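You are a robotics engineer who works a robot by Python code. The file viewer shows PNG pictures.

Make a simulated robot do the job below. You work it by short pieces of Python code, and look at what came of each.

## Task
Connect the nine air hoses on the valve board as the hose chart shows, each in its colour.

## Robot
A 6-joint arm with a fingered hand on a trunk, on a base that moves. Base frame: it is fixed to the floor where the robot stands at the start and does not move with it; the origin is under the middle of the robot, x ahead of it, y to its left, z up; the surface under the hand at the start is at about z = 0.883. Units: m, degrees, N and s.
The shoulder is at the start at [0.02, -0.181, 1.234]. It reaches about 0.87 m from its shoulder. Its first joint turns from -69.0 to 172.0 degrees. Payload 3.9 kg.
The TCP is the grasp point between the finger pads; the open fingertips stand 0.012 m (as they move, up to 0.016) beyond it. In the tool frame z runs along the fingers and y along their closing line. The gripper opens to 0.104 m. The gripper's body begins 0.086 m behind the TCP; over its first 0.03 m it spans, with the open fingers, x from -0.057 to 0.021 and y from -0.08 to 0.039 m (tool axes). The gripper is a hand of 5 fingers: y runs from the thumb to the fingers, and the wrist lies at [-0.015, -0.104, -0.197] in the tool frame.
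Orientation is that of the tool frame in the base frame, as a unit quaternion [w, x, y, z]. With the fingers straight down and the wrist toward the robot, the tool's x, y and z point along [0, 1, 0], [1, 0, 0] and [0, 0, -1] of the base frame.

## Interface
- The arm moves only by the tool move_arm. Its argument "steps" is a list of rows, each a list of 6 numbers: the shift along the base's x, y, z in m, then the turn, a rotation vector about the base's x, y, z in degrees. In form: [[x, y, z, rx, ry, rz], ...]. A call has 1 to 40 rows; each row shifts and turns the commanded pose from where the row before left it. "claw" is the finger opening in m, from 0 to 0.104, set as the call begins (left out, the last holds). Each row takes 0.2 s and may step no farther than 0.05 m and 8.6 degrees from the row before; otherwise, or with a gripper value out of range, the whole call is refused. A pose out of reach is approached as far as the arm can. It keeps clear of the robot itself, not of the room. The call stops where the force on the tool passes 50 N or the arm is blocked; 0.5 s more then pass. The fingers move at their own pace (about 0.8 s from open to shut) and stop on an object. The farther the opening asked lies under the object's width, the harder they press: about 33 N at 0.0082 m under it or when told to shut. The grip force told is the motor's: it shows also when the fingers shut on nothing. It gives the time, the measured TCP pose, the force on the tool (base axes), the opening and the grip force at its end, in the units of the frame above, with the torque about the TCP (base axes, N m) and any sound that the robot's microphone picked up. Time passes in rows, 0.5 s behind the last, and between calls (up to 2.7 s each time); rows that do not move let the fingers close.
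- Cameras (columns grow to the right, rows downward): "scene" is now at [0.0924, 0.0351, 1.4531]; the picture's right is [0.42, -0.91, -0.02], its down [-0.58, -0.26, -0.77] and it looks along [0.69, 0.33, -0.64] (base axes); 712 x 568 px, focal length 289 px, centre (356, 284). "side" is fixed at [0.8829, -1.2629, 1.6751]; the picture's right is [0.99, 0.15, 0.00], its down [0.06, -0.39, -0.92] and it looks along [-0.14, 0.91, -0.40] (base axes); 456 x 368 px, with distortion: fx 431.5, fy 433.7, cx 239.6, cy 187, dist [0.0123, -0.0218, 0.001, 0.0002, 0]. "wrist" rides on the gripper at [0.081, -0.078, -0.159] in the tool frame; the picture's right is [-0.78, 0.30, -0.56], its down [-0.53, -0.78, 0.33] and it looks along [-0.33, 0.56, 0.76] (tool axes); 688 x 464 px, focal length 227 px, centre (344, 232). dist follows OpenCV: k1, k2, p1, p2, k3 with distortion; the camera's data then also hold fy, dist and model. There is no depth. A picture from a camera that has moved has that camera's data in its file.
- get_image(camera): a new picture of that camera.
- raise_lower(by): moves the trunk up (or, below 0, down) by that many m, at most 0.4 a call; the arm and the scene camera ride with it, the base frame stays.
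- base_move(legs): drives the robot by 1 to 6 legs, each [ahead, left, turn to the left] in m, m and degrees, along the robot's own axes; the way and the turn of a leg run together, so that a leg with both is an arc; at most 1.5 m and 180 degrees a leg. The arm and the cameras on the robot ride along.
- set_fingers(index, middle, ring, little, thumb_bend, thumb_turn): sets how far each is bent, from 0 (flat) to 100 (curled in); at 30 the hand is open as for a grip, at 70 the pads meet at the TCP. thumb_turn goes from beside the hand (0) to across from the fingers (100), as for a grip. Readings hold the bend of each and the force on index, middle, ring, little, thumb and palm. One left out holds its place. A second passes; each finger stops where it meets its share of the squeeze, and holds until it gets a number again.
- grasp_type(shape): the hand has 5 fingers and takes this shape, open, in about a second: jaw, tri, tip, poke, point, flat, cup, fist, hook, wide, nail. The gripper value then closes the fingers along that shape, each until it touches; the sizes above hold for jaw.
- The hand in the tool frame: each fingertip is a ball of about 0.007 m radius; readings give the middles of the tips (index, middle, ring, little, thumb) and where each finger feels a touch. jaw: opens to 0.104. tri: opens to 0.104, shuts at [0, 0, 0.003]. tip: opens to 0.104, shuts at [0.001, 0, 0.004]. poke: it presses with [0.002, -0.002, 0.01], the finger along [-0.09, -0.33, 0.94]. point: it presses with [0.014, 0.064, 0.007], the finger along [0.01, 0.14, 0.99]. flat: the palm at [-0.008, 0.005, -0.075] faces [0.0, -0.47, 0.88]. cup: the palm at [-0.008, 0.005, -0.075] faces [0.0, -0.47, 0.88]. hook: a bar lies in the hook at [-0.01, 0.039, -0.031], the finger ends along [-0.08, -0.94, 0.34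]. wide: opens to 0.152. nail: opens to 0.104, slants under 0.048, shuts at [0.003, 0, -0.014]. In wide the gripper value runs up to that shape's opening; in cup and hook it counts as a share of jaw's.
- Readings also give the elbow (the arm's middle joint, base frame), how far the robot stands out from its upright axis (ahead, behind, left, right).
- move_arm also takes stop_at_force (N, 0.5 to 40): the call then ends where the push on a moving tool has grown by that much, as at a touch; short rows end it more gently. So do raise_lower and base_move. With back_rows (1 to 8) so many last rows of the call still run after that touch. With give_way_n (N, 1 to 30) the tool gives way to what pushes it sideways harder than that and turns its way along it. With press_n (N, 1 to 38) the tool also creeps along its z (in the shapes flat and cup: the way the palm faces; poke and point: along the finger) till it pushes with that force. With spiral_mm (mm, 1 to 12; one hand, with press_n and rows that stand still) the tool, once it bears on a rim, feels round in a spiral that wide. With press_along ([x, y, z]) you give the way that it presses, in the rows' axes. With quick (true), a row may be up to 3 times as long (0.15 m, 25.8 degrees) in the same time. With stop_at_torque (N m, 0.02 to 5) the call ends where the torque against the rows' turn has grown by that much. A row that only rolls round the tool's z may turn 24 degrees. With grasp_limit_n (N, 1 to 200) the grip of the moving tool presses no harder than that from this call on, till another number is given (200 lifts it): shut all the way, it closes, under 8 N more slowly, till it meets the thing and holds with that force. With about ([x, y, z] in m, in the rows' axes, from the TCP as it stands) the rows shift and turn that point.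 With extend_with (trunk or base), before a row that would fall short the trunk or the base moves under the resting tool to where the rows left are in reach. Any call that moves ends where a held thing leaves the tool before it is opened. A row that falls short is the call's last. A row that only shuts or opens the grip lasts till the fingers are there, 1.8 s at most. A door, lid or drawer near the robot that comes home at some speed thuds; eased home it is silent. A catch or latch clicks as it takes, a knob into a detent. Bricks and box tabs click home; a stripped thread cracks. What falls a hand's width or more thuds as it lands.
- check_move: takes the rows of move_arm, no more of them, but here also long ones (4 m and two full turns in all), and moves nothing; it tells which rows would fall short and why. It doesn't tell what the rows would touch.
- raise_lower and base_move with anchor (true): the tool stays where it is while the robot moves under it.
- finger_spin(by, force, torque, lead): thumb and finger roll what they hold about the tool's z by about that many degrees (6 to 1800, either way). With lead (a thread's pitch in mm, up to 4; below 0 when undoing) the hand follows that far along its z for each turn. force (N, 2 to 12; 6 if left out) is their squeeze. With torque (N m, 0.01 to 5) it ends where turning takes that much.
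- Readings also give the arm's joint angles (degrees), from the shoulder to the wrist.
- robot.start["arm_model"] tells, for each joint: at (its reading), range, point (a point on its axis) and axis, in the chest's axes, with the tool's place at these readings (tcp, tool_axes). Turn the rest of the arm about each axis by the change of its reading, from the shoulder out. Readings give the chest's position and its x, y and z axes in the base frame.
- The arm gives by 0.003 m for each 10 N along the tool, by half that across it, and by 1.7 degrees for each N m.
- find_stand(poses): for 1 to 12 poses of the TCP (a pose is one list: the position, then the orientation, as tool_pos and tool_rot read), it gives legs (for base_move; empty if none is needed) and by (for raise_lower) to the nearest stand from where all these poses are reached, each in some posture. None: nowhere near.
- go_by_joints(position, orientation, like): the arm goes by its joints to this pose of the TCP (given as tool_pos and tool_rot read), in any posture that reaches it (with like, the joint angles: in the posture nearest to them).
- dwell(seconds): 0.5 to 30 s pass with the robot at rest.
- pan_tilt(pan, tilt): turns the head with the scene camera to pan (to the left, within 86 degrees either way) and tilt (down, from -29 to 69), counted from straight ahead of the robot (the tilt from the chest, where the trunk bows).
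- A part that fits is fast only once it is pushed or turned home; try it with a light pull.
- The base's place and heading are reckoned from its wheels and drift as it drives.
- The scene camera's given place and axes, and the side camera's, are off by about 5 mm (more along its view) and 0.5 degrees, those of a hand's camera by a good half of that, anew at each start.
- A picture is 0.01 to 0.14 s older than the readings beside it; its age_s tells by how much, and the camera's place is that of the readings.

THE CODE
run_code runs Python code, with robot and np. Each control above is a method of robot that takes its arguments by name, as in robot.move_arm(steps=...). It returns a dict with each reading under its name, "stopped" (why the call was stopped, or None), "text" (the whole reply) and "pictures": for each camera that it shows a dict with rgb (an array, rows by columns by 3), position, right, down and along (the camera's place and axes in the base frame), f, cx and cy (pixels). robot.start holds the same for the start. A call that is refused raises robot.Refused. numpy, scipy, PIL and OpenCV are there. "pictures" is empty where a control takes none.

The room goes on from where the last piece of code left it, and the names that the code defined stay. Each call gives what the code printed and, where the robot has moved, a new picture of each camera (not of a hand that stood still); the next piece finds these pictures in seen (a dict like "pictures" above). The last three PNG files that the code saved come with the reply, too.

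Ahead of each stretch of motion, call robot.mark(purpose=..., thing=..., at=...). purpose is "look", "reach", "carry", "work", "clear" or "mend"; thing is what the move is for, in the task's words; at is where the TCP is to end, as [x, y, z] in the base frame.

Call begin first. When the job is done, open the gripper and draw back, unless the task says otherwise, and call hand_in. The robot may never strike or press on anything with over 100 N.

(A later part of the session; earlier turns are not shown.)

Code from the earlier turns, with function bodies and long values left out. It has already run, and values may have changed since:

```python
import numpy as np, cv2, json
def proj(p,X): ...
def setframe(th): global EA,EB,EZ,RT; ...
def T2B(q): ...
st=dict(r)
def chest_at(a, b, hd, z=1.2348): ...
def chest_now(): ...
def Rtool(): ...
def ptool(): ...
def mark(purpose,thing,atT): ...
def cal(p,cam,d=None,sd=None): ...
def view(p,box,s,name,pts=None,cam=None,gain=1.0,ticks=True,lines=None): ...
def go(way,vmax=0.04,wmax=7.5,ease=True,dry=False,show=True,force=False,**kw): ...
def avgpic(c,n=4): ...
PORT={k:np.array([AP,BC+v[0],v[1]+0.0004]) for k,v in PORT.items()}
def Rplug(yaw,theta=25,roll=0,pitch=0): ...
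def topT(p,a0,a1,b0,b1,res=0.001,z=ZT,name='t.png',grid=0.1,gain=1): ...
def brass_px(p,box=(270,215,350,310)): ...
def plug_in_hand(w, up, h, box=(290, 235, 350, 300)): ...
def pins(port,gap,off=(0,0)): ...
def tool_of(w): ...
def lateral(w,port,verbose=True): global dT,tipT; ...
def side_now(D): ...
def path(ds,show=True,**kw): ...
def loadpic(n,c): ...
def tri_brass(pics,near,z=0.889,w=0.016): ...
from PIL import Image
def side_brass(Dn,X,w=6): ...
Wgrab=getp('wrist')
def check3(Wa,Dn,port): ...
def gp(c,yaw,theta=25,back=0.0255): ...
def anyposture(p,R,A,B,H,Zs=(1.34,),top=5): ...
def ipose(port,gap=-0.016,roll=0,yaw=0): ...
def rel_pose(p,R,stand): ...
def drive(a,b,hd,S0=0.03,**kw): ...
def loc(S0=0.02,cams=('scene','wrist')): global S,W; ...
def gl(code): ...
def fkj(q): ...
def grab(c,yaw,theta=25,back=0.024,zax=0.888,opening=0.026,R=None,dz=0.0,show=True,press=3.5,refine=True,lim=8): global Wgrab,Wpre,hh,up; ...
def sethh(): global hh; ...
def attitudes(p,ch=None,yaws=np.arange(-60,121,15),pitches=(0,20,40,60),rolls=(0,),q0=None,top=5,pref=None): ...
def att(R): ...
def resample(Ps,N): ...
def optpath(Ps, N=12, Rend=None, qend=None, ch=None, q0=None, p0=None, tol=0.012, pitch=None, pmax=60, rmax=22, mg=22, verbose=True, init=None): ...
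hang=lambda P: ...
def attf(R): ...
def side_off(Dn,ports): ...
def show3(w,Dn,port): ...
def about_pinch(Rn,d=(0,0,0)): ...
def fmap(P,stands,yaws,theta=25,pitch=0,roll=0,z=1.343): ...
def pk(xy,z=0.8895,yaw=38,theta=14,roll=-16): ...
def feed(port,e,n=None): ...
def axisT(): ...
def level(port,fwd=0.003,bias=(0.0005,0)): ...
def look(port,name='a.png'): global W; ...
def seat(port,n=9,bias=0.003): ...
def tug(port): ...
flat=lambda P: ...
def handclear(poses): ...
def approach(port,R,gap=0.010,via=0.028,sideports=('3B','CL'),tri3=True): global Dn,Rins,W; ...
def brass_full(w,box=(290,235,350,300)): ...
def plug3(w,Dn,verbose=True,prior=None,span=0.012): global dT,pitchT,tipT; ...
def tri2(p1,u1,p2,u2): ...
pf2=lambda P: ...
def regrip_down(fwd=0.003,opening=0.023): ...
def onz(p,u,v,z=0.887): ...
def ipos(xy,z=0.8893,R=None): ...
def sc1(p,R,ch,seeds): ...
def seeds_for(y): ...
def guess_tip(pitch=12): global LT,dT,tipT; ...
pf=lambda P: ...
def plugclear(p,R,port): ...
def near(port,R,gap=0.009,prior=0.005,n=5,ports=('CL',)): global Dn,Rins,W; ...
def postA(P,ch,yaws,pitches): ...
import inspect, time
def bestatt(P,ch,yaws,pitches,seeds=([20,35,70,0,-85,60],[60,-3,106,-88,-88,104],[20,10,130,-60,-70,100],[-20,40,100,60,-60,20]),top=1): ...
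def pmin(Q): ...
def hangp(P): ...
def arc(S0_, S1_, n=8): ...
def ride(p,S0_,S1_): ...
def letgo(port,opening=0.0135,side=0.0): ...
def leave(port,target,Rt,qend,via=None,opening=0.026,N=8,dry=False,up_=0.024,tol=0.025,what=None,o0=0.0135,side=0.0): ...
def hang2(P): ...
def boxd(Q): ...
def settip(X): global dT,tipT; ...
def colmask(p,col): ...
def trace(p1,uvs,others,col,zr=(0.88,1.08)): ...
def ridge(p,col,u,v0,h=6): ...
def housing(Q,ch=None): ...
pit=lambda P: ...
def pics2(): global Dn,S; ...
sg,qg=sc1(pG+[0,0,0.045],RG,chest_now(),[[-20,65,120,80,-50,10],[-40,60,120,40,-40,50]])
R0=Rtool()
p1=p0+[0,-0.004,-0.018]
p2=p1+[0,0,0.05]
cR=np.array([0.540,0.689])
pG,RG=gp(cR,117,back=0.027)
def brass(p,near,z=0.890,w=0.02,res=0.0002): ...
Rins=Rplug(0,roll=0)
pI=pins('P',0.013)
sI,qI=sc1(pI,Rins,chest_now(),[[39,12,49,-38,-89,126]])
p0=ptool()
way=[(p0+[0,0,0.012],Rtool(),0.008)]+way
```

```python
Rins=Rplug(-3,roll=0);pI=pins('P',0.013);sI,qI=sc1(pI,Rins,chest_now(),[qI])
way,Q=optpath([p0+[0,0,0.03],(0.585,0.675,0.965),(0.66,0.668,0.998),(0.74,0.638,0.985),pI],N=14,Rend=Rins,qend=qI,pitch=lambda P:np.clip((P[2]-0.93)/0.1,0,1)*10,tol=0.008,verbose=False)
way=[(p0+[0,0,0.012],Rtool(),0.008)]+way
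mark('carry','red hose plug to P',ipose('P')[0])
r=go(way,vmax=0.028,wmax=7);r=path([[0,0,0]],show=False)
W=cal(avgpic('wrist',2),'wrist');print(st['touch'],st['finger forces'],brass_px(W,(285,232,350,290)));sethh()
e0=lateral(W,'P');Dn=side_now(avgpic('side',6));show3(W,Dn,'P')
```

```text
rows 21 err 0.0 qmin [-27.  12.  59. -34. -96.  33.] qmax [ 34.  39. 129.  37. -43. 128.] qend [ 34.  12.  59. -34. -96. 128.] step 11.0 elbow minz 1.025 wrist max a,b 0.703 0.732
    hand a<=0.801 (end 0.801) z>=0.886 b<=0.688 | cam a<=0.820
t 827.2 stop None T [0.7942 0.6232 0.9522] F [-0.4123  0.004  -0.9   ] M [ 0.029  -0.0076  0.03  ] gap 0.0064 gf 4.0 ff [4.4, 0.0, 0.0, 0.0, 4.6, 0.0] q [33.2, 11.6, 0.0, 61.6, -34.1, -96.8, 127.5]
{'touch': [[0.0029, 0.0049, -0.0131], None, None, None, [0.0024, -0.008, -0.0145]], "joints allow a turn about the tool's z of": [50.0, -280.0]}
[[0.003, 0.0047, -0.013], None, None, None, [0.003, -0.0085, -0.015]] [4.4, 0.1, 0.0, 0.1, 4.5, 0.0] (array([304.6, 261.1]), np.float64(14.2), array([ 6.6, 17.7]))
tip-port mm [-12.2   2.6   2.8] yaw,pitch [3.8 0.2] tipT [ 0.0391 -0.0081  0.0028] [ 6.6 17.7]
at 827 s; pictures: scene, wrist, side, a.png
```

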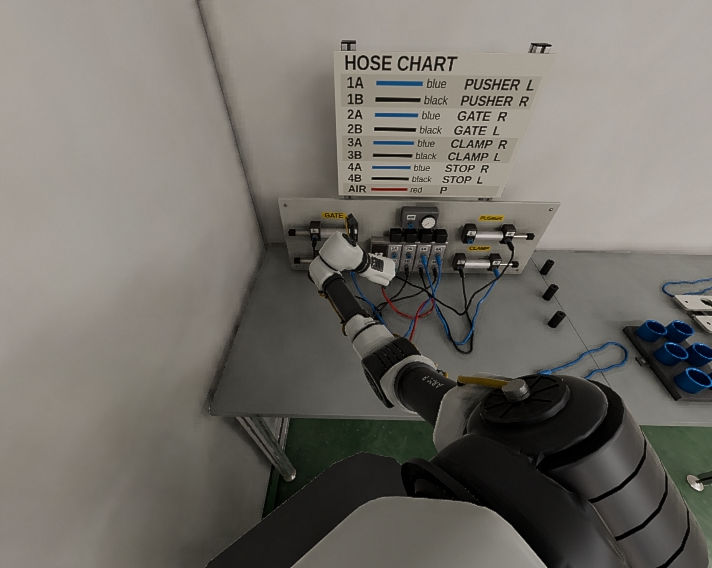

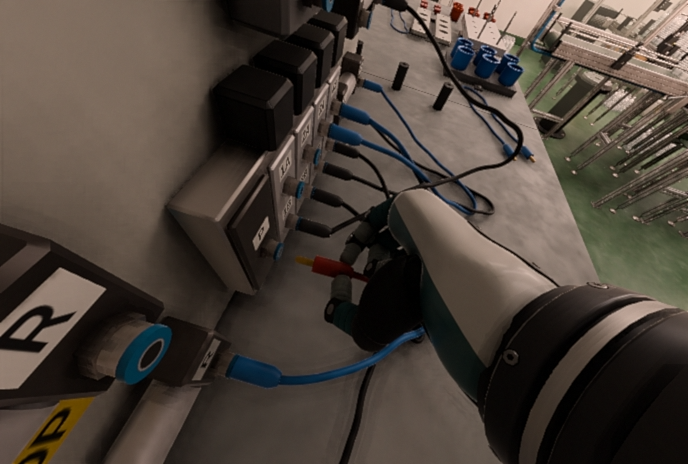

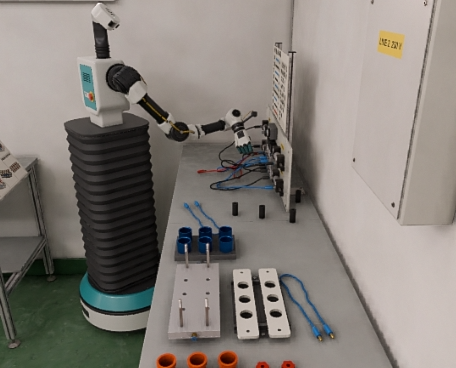

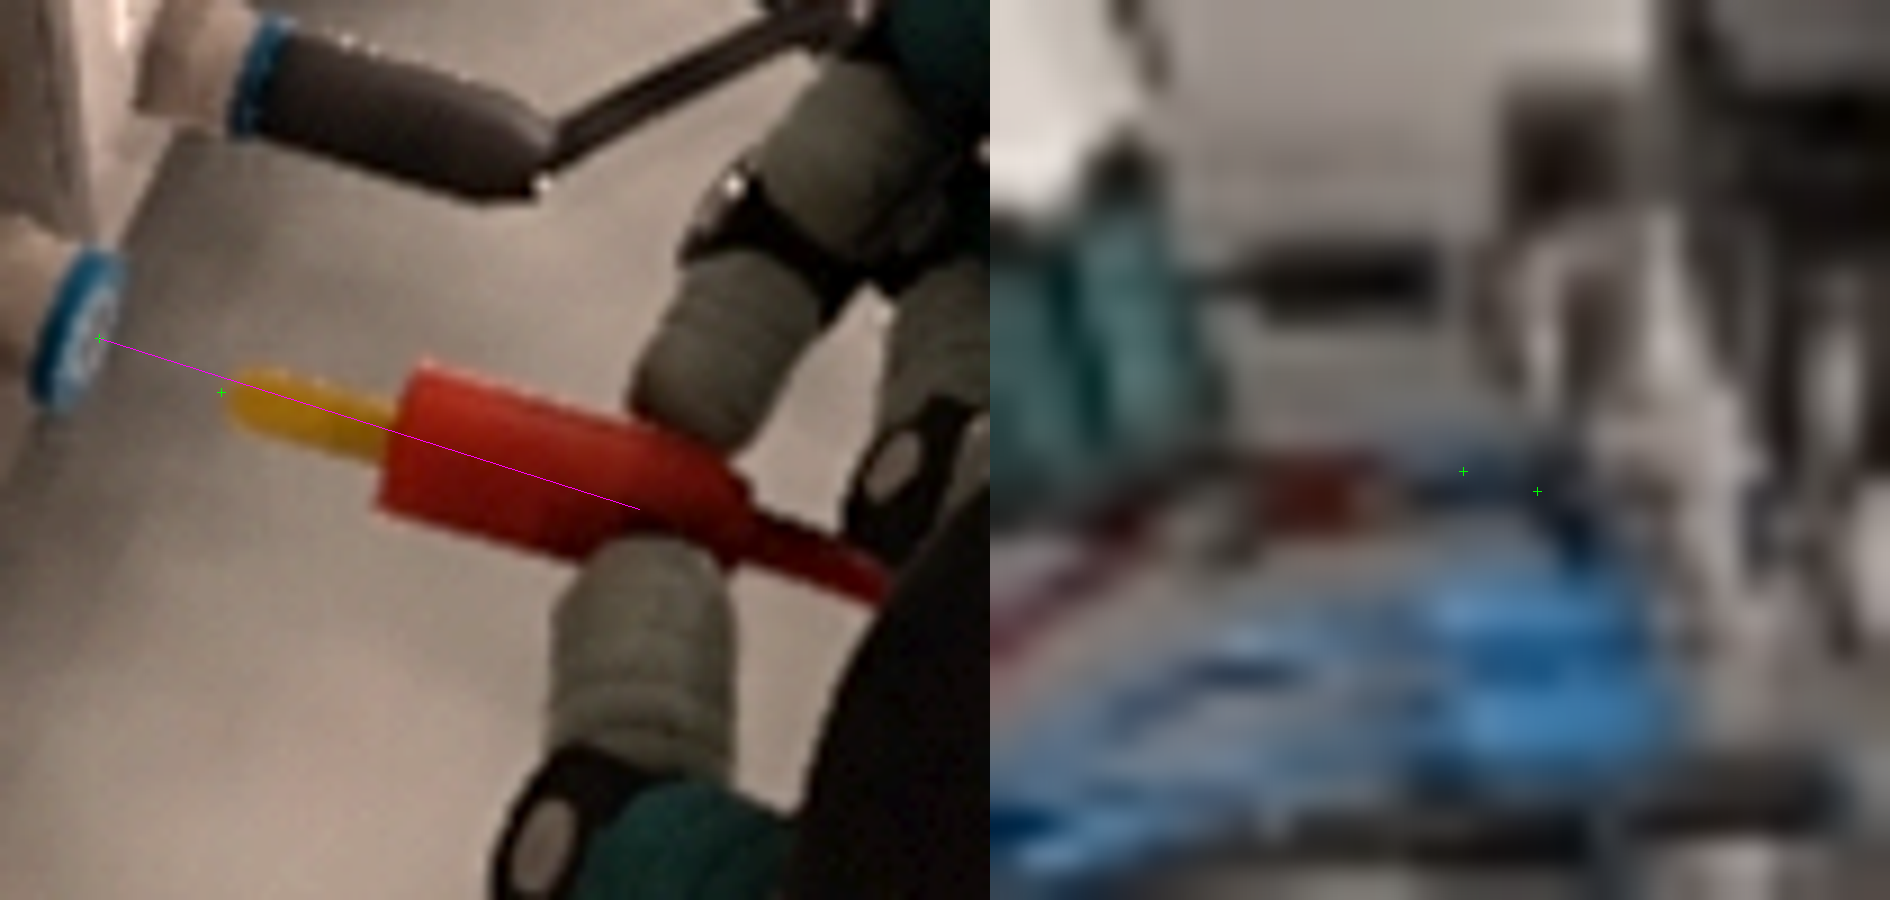

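```python
mark('work','push the red hose plug into P',ipose('P')[0])
r=path([[0.003,-0.0005,-0.0003]]*2,show=False);x=feed('P',np.array([-0.0085,0,0]));look('P');print(st['touch'],st['finger forces'],((ptool()+Rtool()@axisT()-PORT['P'])*1000).round(1))
```

```text
feed: stop True tip-port [ 1.5  2.5 -0.4] F [-1.  -0.8  1. ]
brass (array([306.2, 260.4]), np.float64(16.8), array([ 6.3, 14.7]))
[[0.0045, 0.0047, -0.0135], None, None, None, [0.0032, -0.0077, -0.0147]] [6.1, 0.1, 0.0, 0.1, 6.3, 0.1] [-39.1  -2.8  -0.5]
at 830 s; pictures: scene, wrist, side, a.png
```

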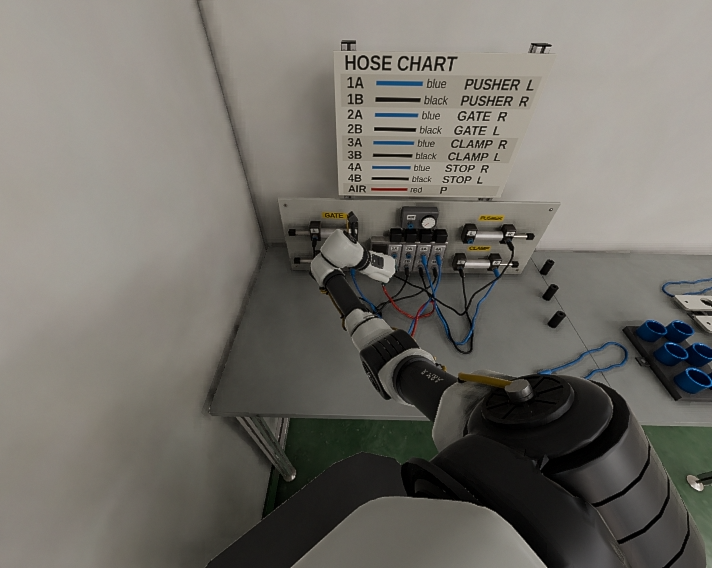

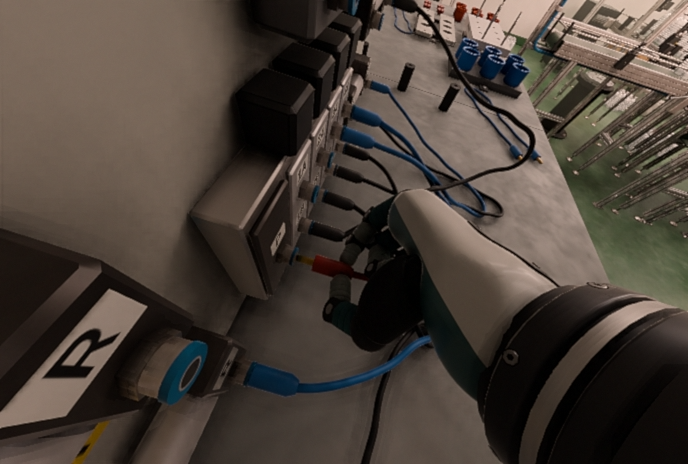

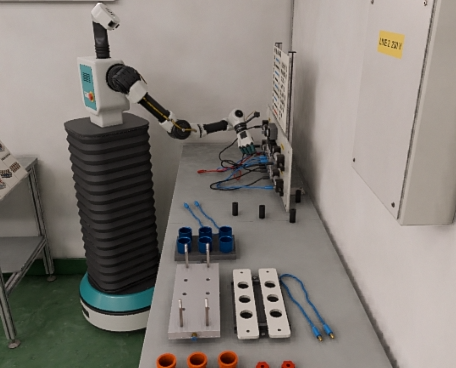

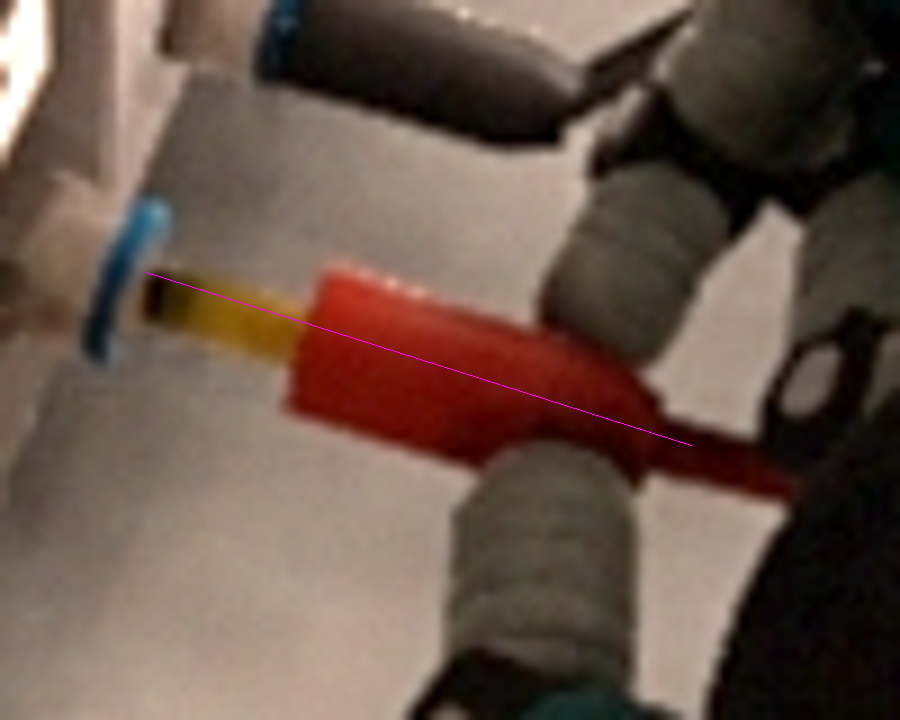

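```python
r=path([[0.0006,0,0.0005]]*2+[[0.0014,0,0]]*4,stop_at_force=6,show=False);look('P');print(bool(r['stopped']),(np.array(r['wrist_force'])@RT).round(1),st['touch'],st['finger forces'],((ptool()+Rtool()@axisT()-PORT['P'])*1000).round(1))
```

```text
brass (array([308.6, 261.5]), np.float64(16.6), array([ 6.2, 15.6]))
True [-0.2 -0.1  0.2] [[0.0045, 0.0042, -0.0099], None, None, None, [0.004, -0.0088, -0.0108]] [7.5, 0.0, 0.0, 0.1, 7.4, 0.0] [-38.   -2.3  -0.5]
at 832 s; pictures: scene, wrist, side, a.png
```

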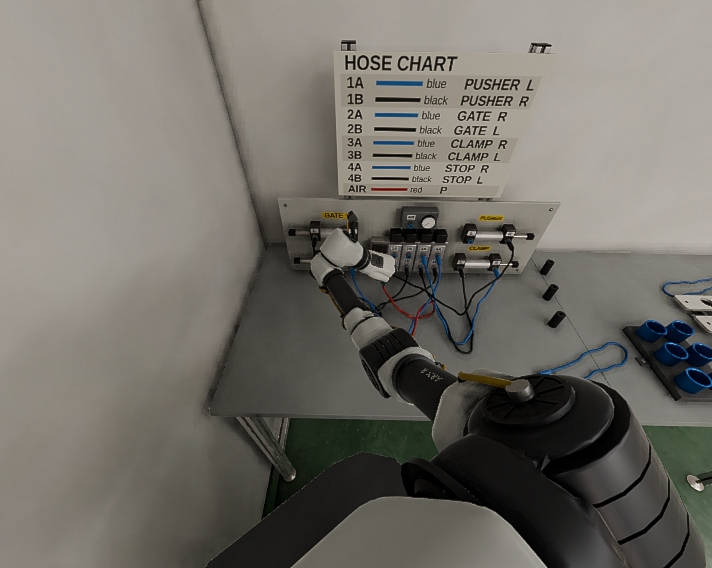

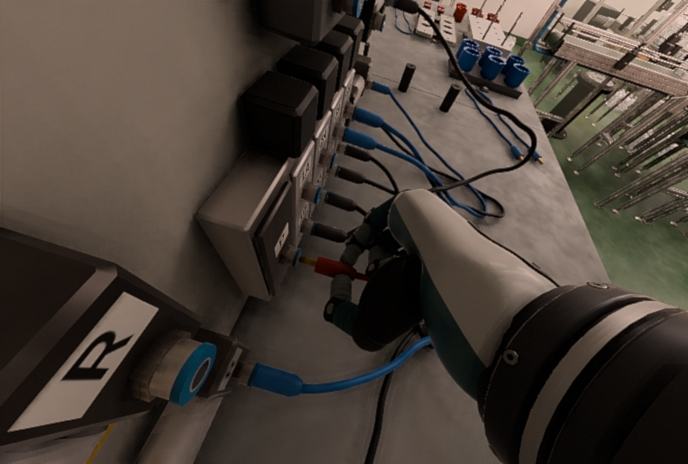

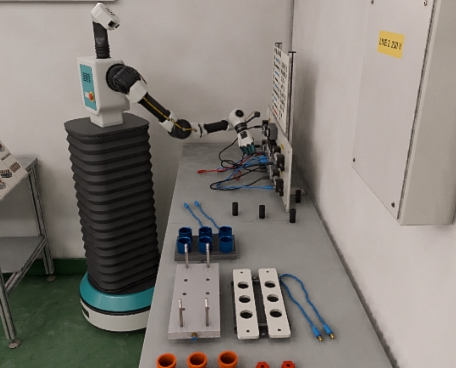

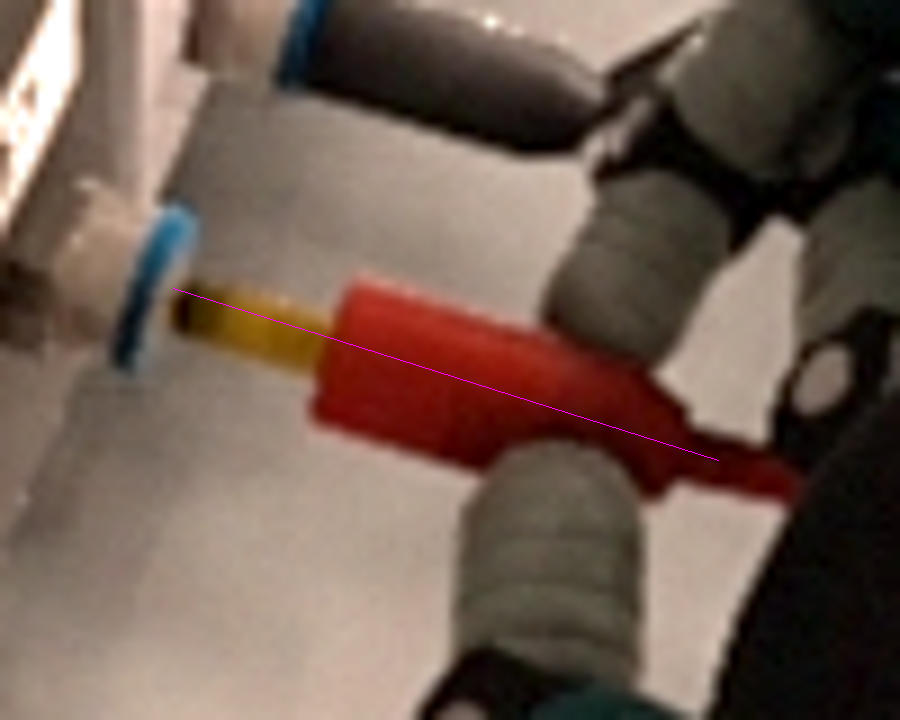

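```python
Dn=side_now(avgpic('side',20));W=cal(avgpic('wrist',4),'wrist');S=cal(avgpic('scene',6),'scene')
pin=ptool()+Rtool()@axisT();u=proj(Dn,T2B(PORT['P']))
a=view(Dn,(u[0]-20,u[1]-12,u[0]+8,u[1]+12),36,None,gain=1.6,pts=[pin,PORT['P'],PORT['SR']-[0.02,0,0],PORT['SL']-[0.02,0,0],PORT['3A']-[0.02,0,0],PORT['4A']-[0.02,0,0]])
b=view(W,(280,238,334,286),18,None,gain=3.2)
Image.fromarray(np.hstack([a,b])).save('a.png')
A=Dn['rgb'].astype(float);m=A[...,0]-A[...,1];x0,y0=int(u[0])-13,int(u[1])-4;print(u,proj(Dn,T2B(pin)),x0,y0);print(m[y0:y0+9,x0:x0+14].round().astype(int));print(A[y0:y0+9,x0:x0+14].mean(2).round().astype(int))
```

```text
[263.2554 153.372 ] [255.772  153.7719] 250 149
[[-23 -23 -25 -24 -17  -8   0   3   3   3   3   4   4   4]
 [-23 -22 -22 -21 -15  -6   0   3   3   3   1   2   3   3]
 [-21 -20 -16 -13  -8  -1   4   8   9   7   2   0   0   0]
 [-16 -14  -9  -4  -1   4  10  18  22  19   9   1  -2  -2]
 [ -8  -6  -2  -1   1   5  13  24  32  30  18   6   0  -2]
 [  0   1   2   1   1   3   9  20  30  28  17   6  -1  -4]
 [  9   8   5   3   1   1   5  11  15  11   3  -6 -11 -14]
 [ 16  11   6   2  -1  -3  -3  -2  -3 -10 -20 -27 -30 -32]
 [ 16   7   1  -6 -10 -13 -14 -15 -17 -24 -34 -40 -43 -44]]
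[[ 40  32  62  69  41  31  63  75  73  72  76  56  42  93]
 [ 40  30  56  68  47  39  69  76  78  77  77  74  64  78]
 [ 47  31  42  52  44  35  60  69  70  68  64  63  61  53]
 [ 51  36  40  40  32  26  35  47  54  46  33  34  41  29]
 [ 37  34  25  18  18  21  31  22  24  27  36  26  26  23]
 [ 32  20  11  43  78  60  39  26  24  25  38  28  25  22]
 [ 38  23  31  63  63  41  33  42  51  50  70  76  75  63]
 [ 47  53  71  75  57  47  57  66  74  78  88  87  83  76]
 [ 71  82  79  76  77  77  69  67  64  78 102  96  91  87]]
at 832 s; pictures: a.png
```

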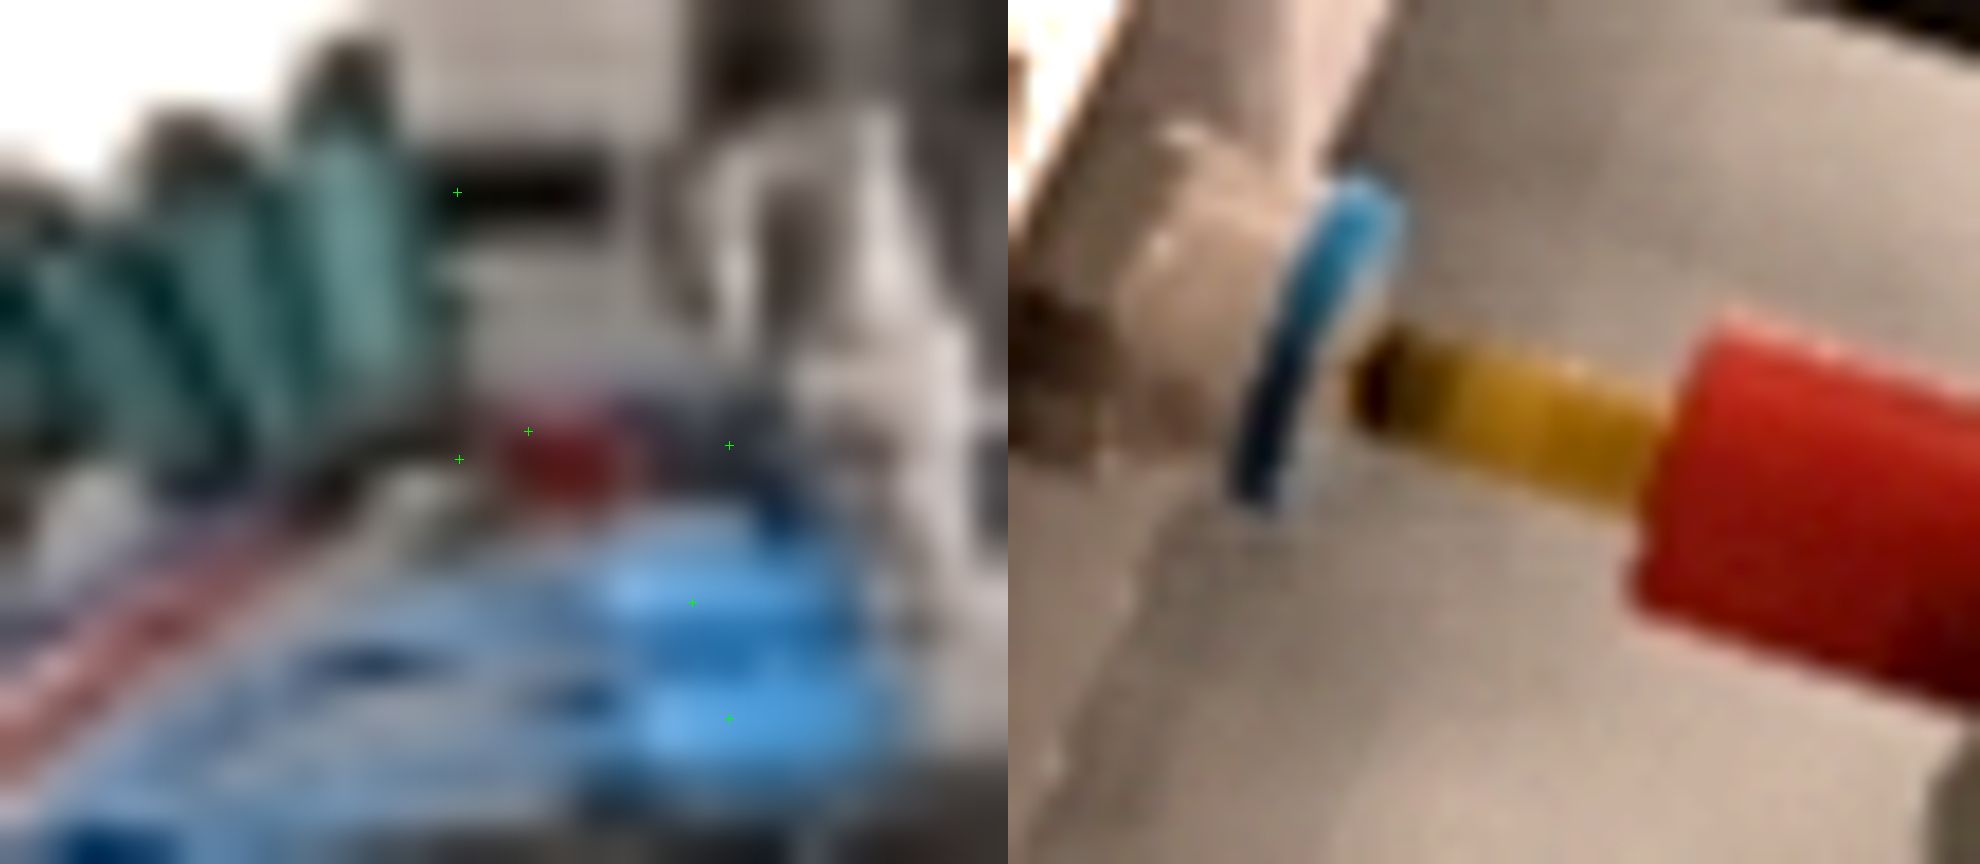

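```python
r=path([[-0.001,0.0004,0.002],[0,0.0005,0.0024]],show=False)
r=path([[0.0012,0,0]]*6,stop_at_force=3,show=False);look('P');sethh();print(bool(r['stopped']),(np.array(r['wrist_force'])@RT).round(1),st['touch'],st['finger forces'],((ptool()+Rtool()@axisT()-PORT['P'])*1000).round(1))
```

```text
brass (array([311.2, 262.6]), np.float64(16.0), array([ 6.1, 11.3]))
True [-2.9  0.5  0. ] [[0.0037, 0.0051, -0.0112], None, None, None, [0.0036, -0.0084, -0.0108]] [6.7, 0.0, 0.1, 0.1, 7.0, 0.0] [-32.6  -1.1   2.5]
at 835 s; pictures: scene, wrist, side, a.png
```

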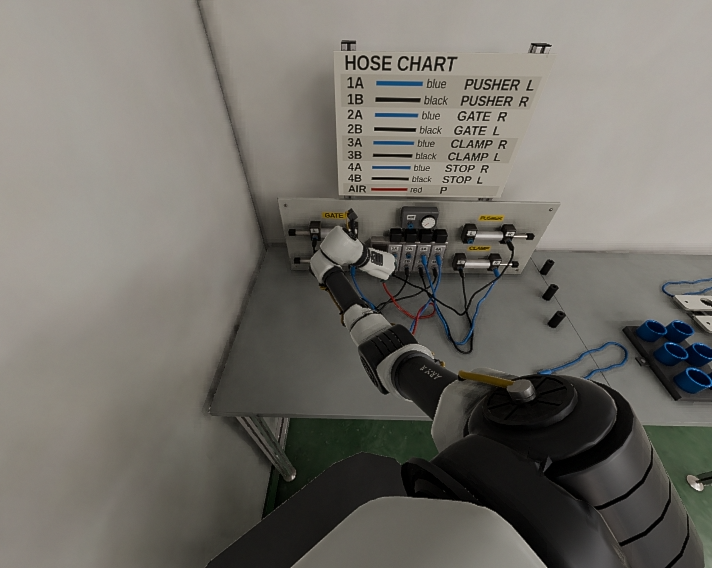

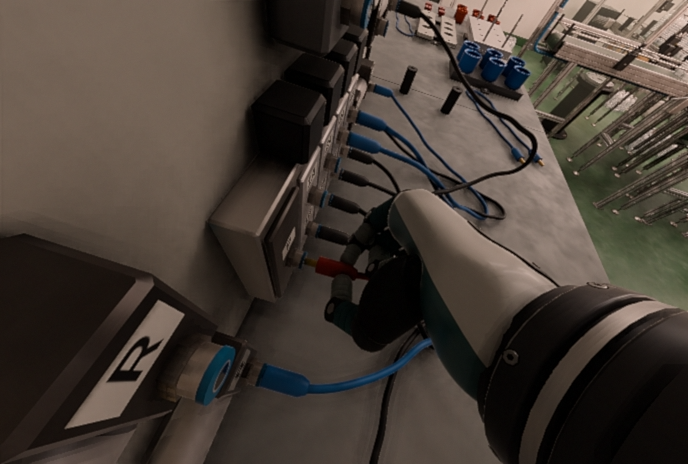

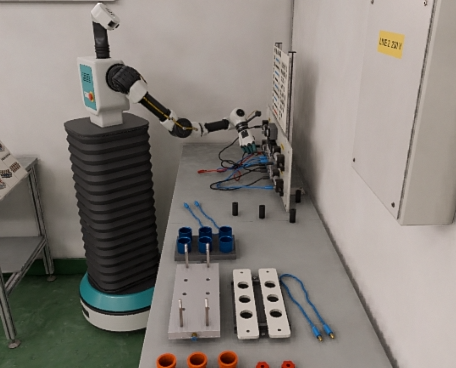

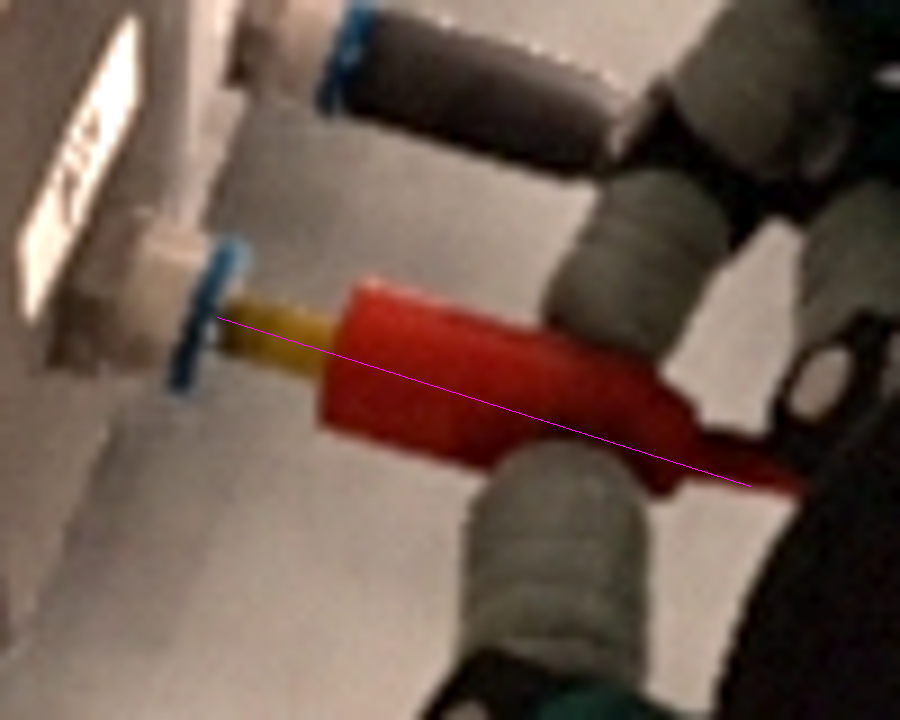

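```python
r=path([[0.0012,0.0002,-0.0006]]*4,stop_at_force=6,show=False);look('P');print(bool(r['stopped']),(np.array(r['wrist_force'])@RT).round(1),st['touch'],st['finger forces'],((ptool()+Rtool()@axisT()-PORT['P'])*1000).round(1))
```

```text
brass (array([314.5, 262. ]), np.float64(3.0), array([6. , 7.3]))
False [-3.9 -0.6 -0.3] [[0.0048, 0.0047, -0.0114], None, None, None, [0.0044, -0.0082, -0.0123]] [7.3, 0.1, 0.0, 0.0, 7.0, 0.0] [-28.4  -0.3   0.2]
at 836 s; pictures: scene, wrist, side, a.png
```

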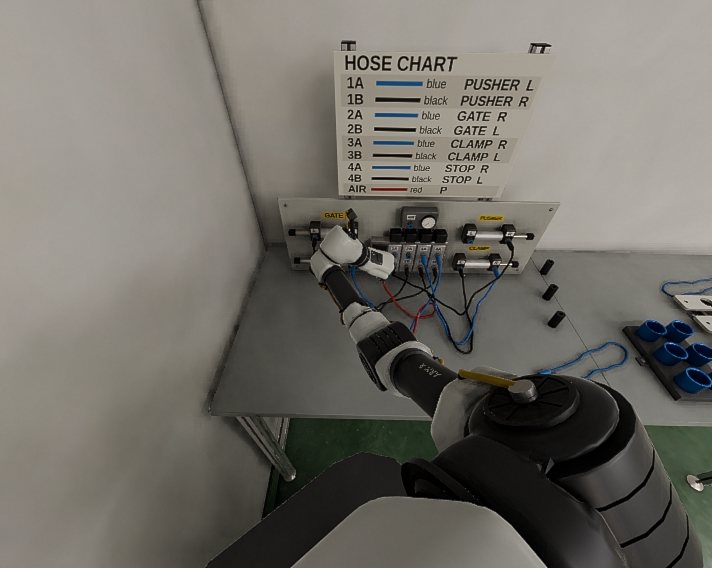

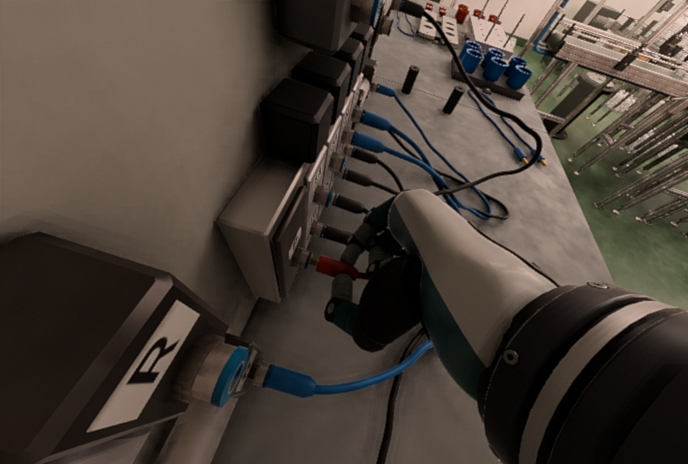

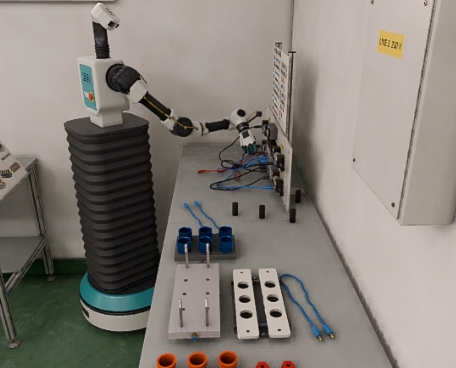

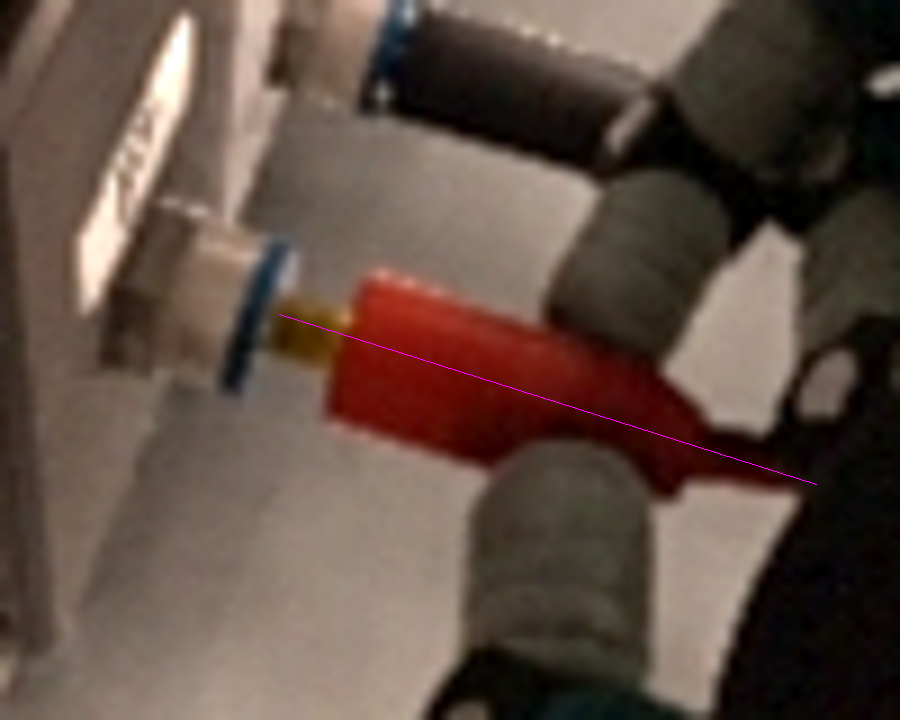

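```python
okk=seat('P',n=8,bias=0.002);print(okk)
if okk: tug('P')
S=cal(avgpic('scene',4),'scene');topT(S,0.42,0.88,0.15,0.85,0.0006,z=0.887,name='c.png',grid=0.05,gain=1.5)
```

```text
grip [16.7, 0.1, 0.0, 0.1, 16.4, 0.1] [[0.0043, 0.0052, -0.0097], None, None, None, [0.005, -0.0079, -0.0104]] [-4.3 -0.1 -0.3]
t 838.5 stop None T [0.8276 0.6249 0.9506] F [-16.3725  -2.5574  -3.1   ] M [ 0.0371 -0.175  -0.06  ] gap 0.0044 gf 22.1 ff [23.1, 0.0, 0.1, 0.0, 18.1, 0.0] q [41.3, 12.4, 0.0, 46.9, -34.2, -90.6, 129.7]
{'touch': [[0.0054, 0.005, -0.0098], None, None, None, [0.0033, -0.007, -0.011]], "joints allow a turn about the tool's z of": [30.0, -230.0], 'heard': 'snap'}
brass (array([324.6, 256.4]), np.float64(0.0), array([0. , 1.9]))
True
pull [ 0.9 -2.4 -2.2] back [-0.0118 -0.0013 -0.0012]
brass (array([329. , 257.4]), np.float64(0.0), array([0. , 1.1]))
at 840 s; pictures: scene, wrist, side, a.png, b.png, c.png
```

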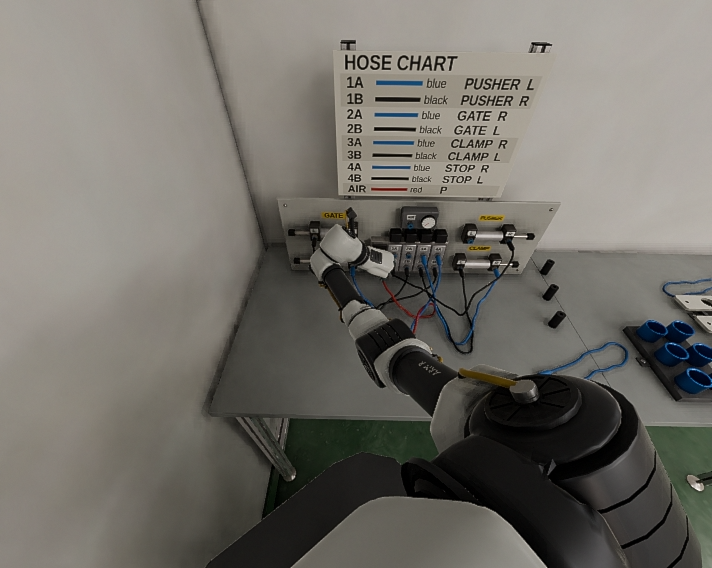

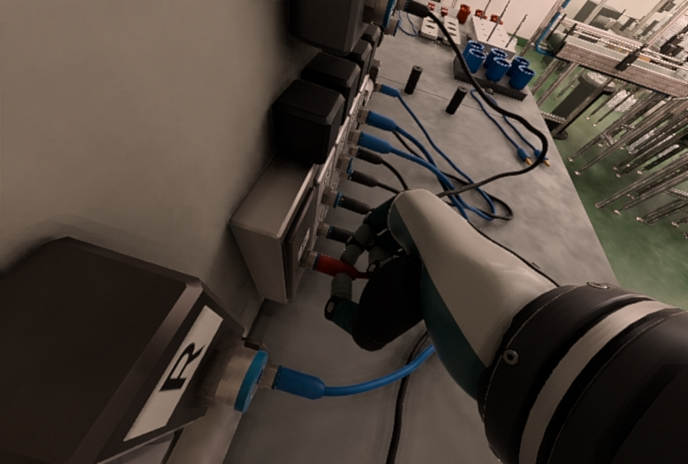

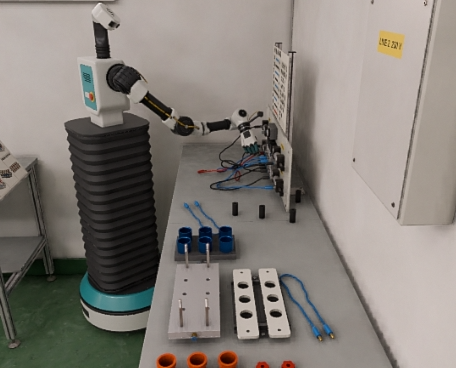

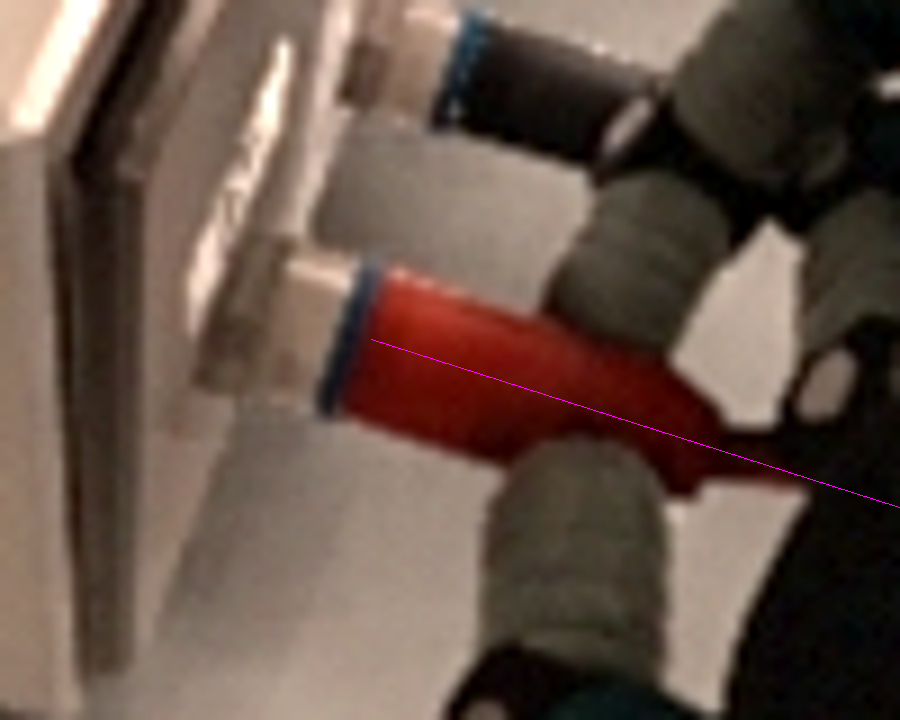

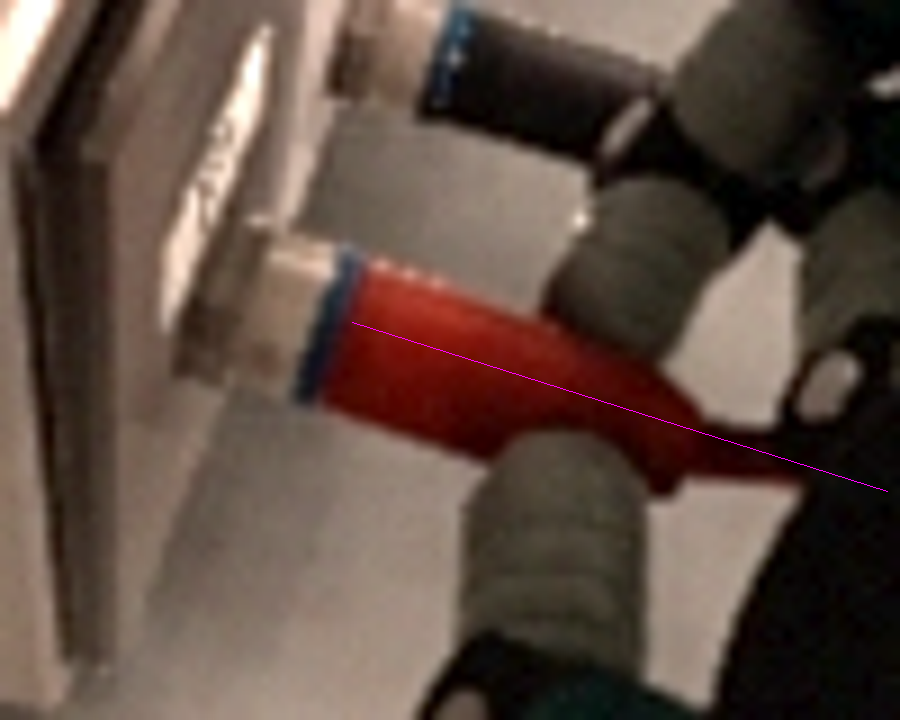

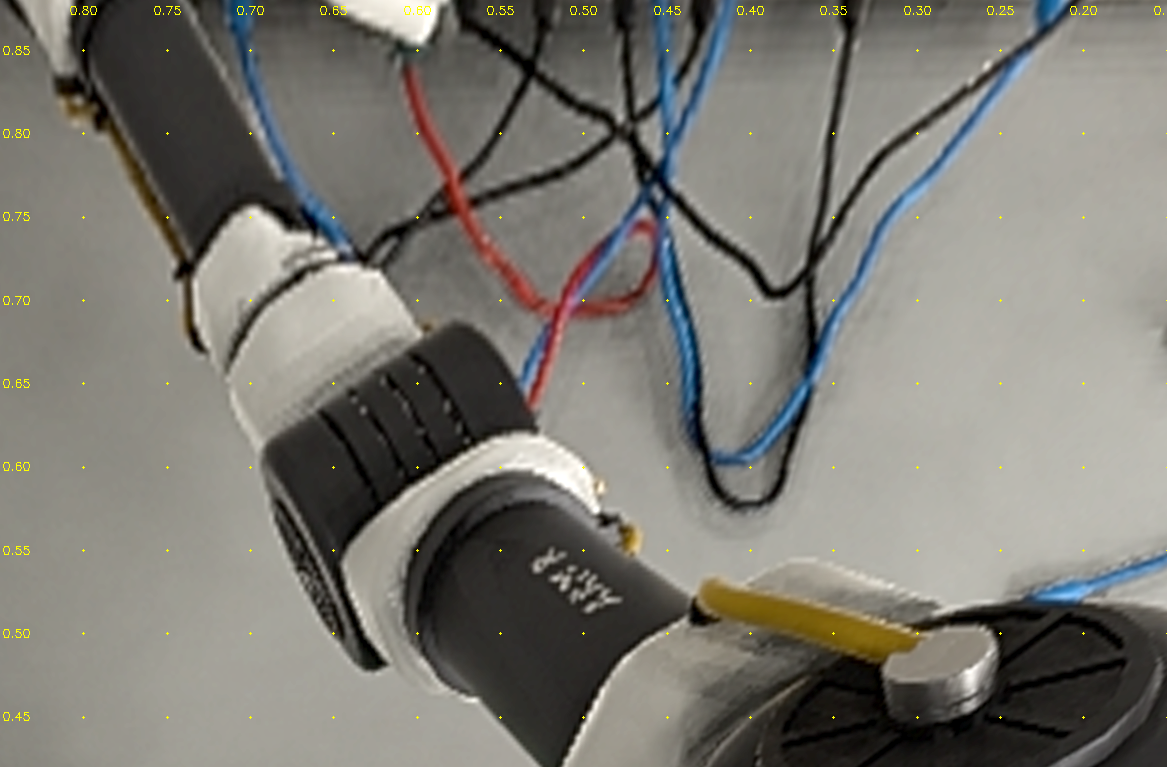

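```python
def fmap2(P,stands,yaws,theta=25,z=1.343):
    print('P',np.round(P,3));print(' '*20+''.join('%4d'%y for y in yaws))
    for s_ in stands:
        ch=chest_at(*s_,z);row=[]
        for y in yaws:
            R=Rplug(y,theta=theta);s,q=sc1(np.array(P),R,ch,list(seeds_for(y))+[[10,55,90,80,-75,-20-(y-155)*0.8]])
            row.append('   .' if q is None else '%4d'%min(s,88-q[1]))
        print('%-20s'%(tuple(np.round(s_,2).tolist()),)+''.join(row))
for P in [(0.54,0.48,0.876),(0.58,0.49,0.876),(0.50,0.40,0.876),(0.56,0.78,0.876),(0.62,0.85,0.876)]:
    fmap2(P,[(0.1,0.70,36),(0.08,0.66,28),(0.05,0.7,36)],range(-30,241,15))
```

```text
P [0.54  0.48  0.876]
                     -30 -15   0  15  30  45  60  75  90 105 120 135 150 165 180 195 210 225 240
(0.1, 0.7, 36.0)       .   6  17  25  22  12   0   .   .   .   .   .   .   8  18  26  12   0   .
(0.08, 0.66, 28.0)    -1  -3   0  11  29  26  26  26  15   7   7  21  28  35  21   7   .   .   .
(0.05, 0.7, 36.0)      .   6  17  28  28  19   7   .   .   .   .   .  11  20  28  14   2   .   .
P [0.58  0.49  0.876]
                     -30 -15   0  15  30  45  60  75  90 105 120 135 150 165 180 195 210 225 240
(0.1, 0.7, 36.0)       .   6  16  28  27  20   9   .   .   .   .   .   9  19  27  17   4   .   .
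(0.08, 0.66, 28.0)     2   1   6  16  34  31  30  31  21  17  22  30  36  30  15   3   .   .   .
(0.05, 0.7, 36.0)      .   8  17  28  33  28  19   9   .   .   2  12  21  28  20   7   .   .   .
P [0.5   0.4   0.876]
                     -30 -15   0  15  30  45  60  75  90 105 120 135 150 165 180 195 210 225 240
(0.1, 0.7, 36.0)       .   7  12   7   .   .   .   .   .   .   .   .   .   .   2  10  17  16   6
(0.08, 0.66, 28.0)     1  11  22  25  23  14   2   .   .   .   .   .   8  18  27  15   2   .   .
(0.05, 0.7, 36.0)      0   9  13  12   .   .   .   .   .   .   .   .   .   9  16  22  12   2   .
P [0.56  0.78  0.876]
                     -30 -15   0  15  30  45  60  75  90 105 120 135 150 165 180 195 210 225 240
(0.1, 0.7, 36.0)       . -15 -15   .   . -15 -15 -15 -15   6  30  34  39  30  19   9   0   .   .
(0.08, 0.66, 28.0)     .   .   .   .   .   .   . -15 -15 -15 -15  -1   8  16  16  10   9   .   .
(0.05, 0.7, 36.0)      1 -15 -15 -15 -15 -15 -15 -15   0  26  38  43  40  30  19  10   4   3   .
P [0.62  0.85  0.876]
                     -30 -15   0  15  30  45  60  75  90 105 120 135 150 165 180 195 210 225 240
(0.1, 0.7, 36.0)       .  -8  -9 -15 -15 -15 -15 -15 -15 -10  11  25  32  30  21  16   .   .   .
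(0.08, 0.66, 28.0)     .   .   .   .   .   .   . -15 -15 -15 -15   0  21  23   .   .   .   .   .
(0.05, 0.7, 36.0)      .  -8   2  -8 -15 -15 -15 -15 -13   6  24  35  37  32   0   .   .   .   .
at 840 s; pictures: none, as the robot has not moved
```

```python
Dn=side_now(avgpic('side',6))
topT(Dn,0.72,0.98,-0.68,-0.22,0.0005,z=0.886,name='a.png',grid=0.05,gain=1.3)
```

```text
at 840 s; pictures: a.png
```

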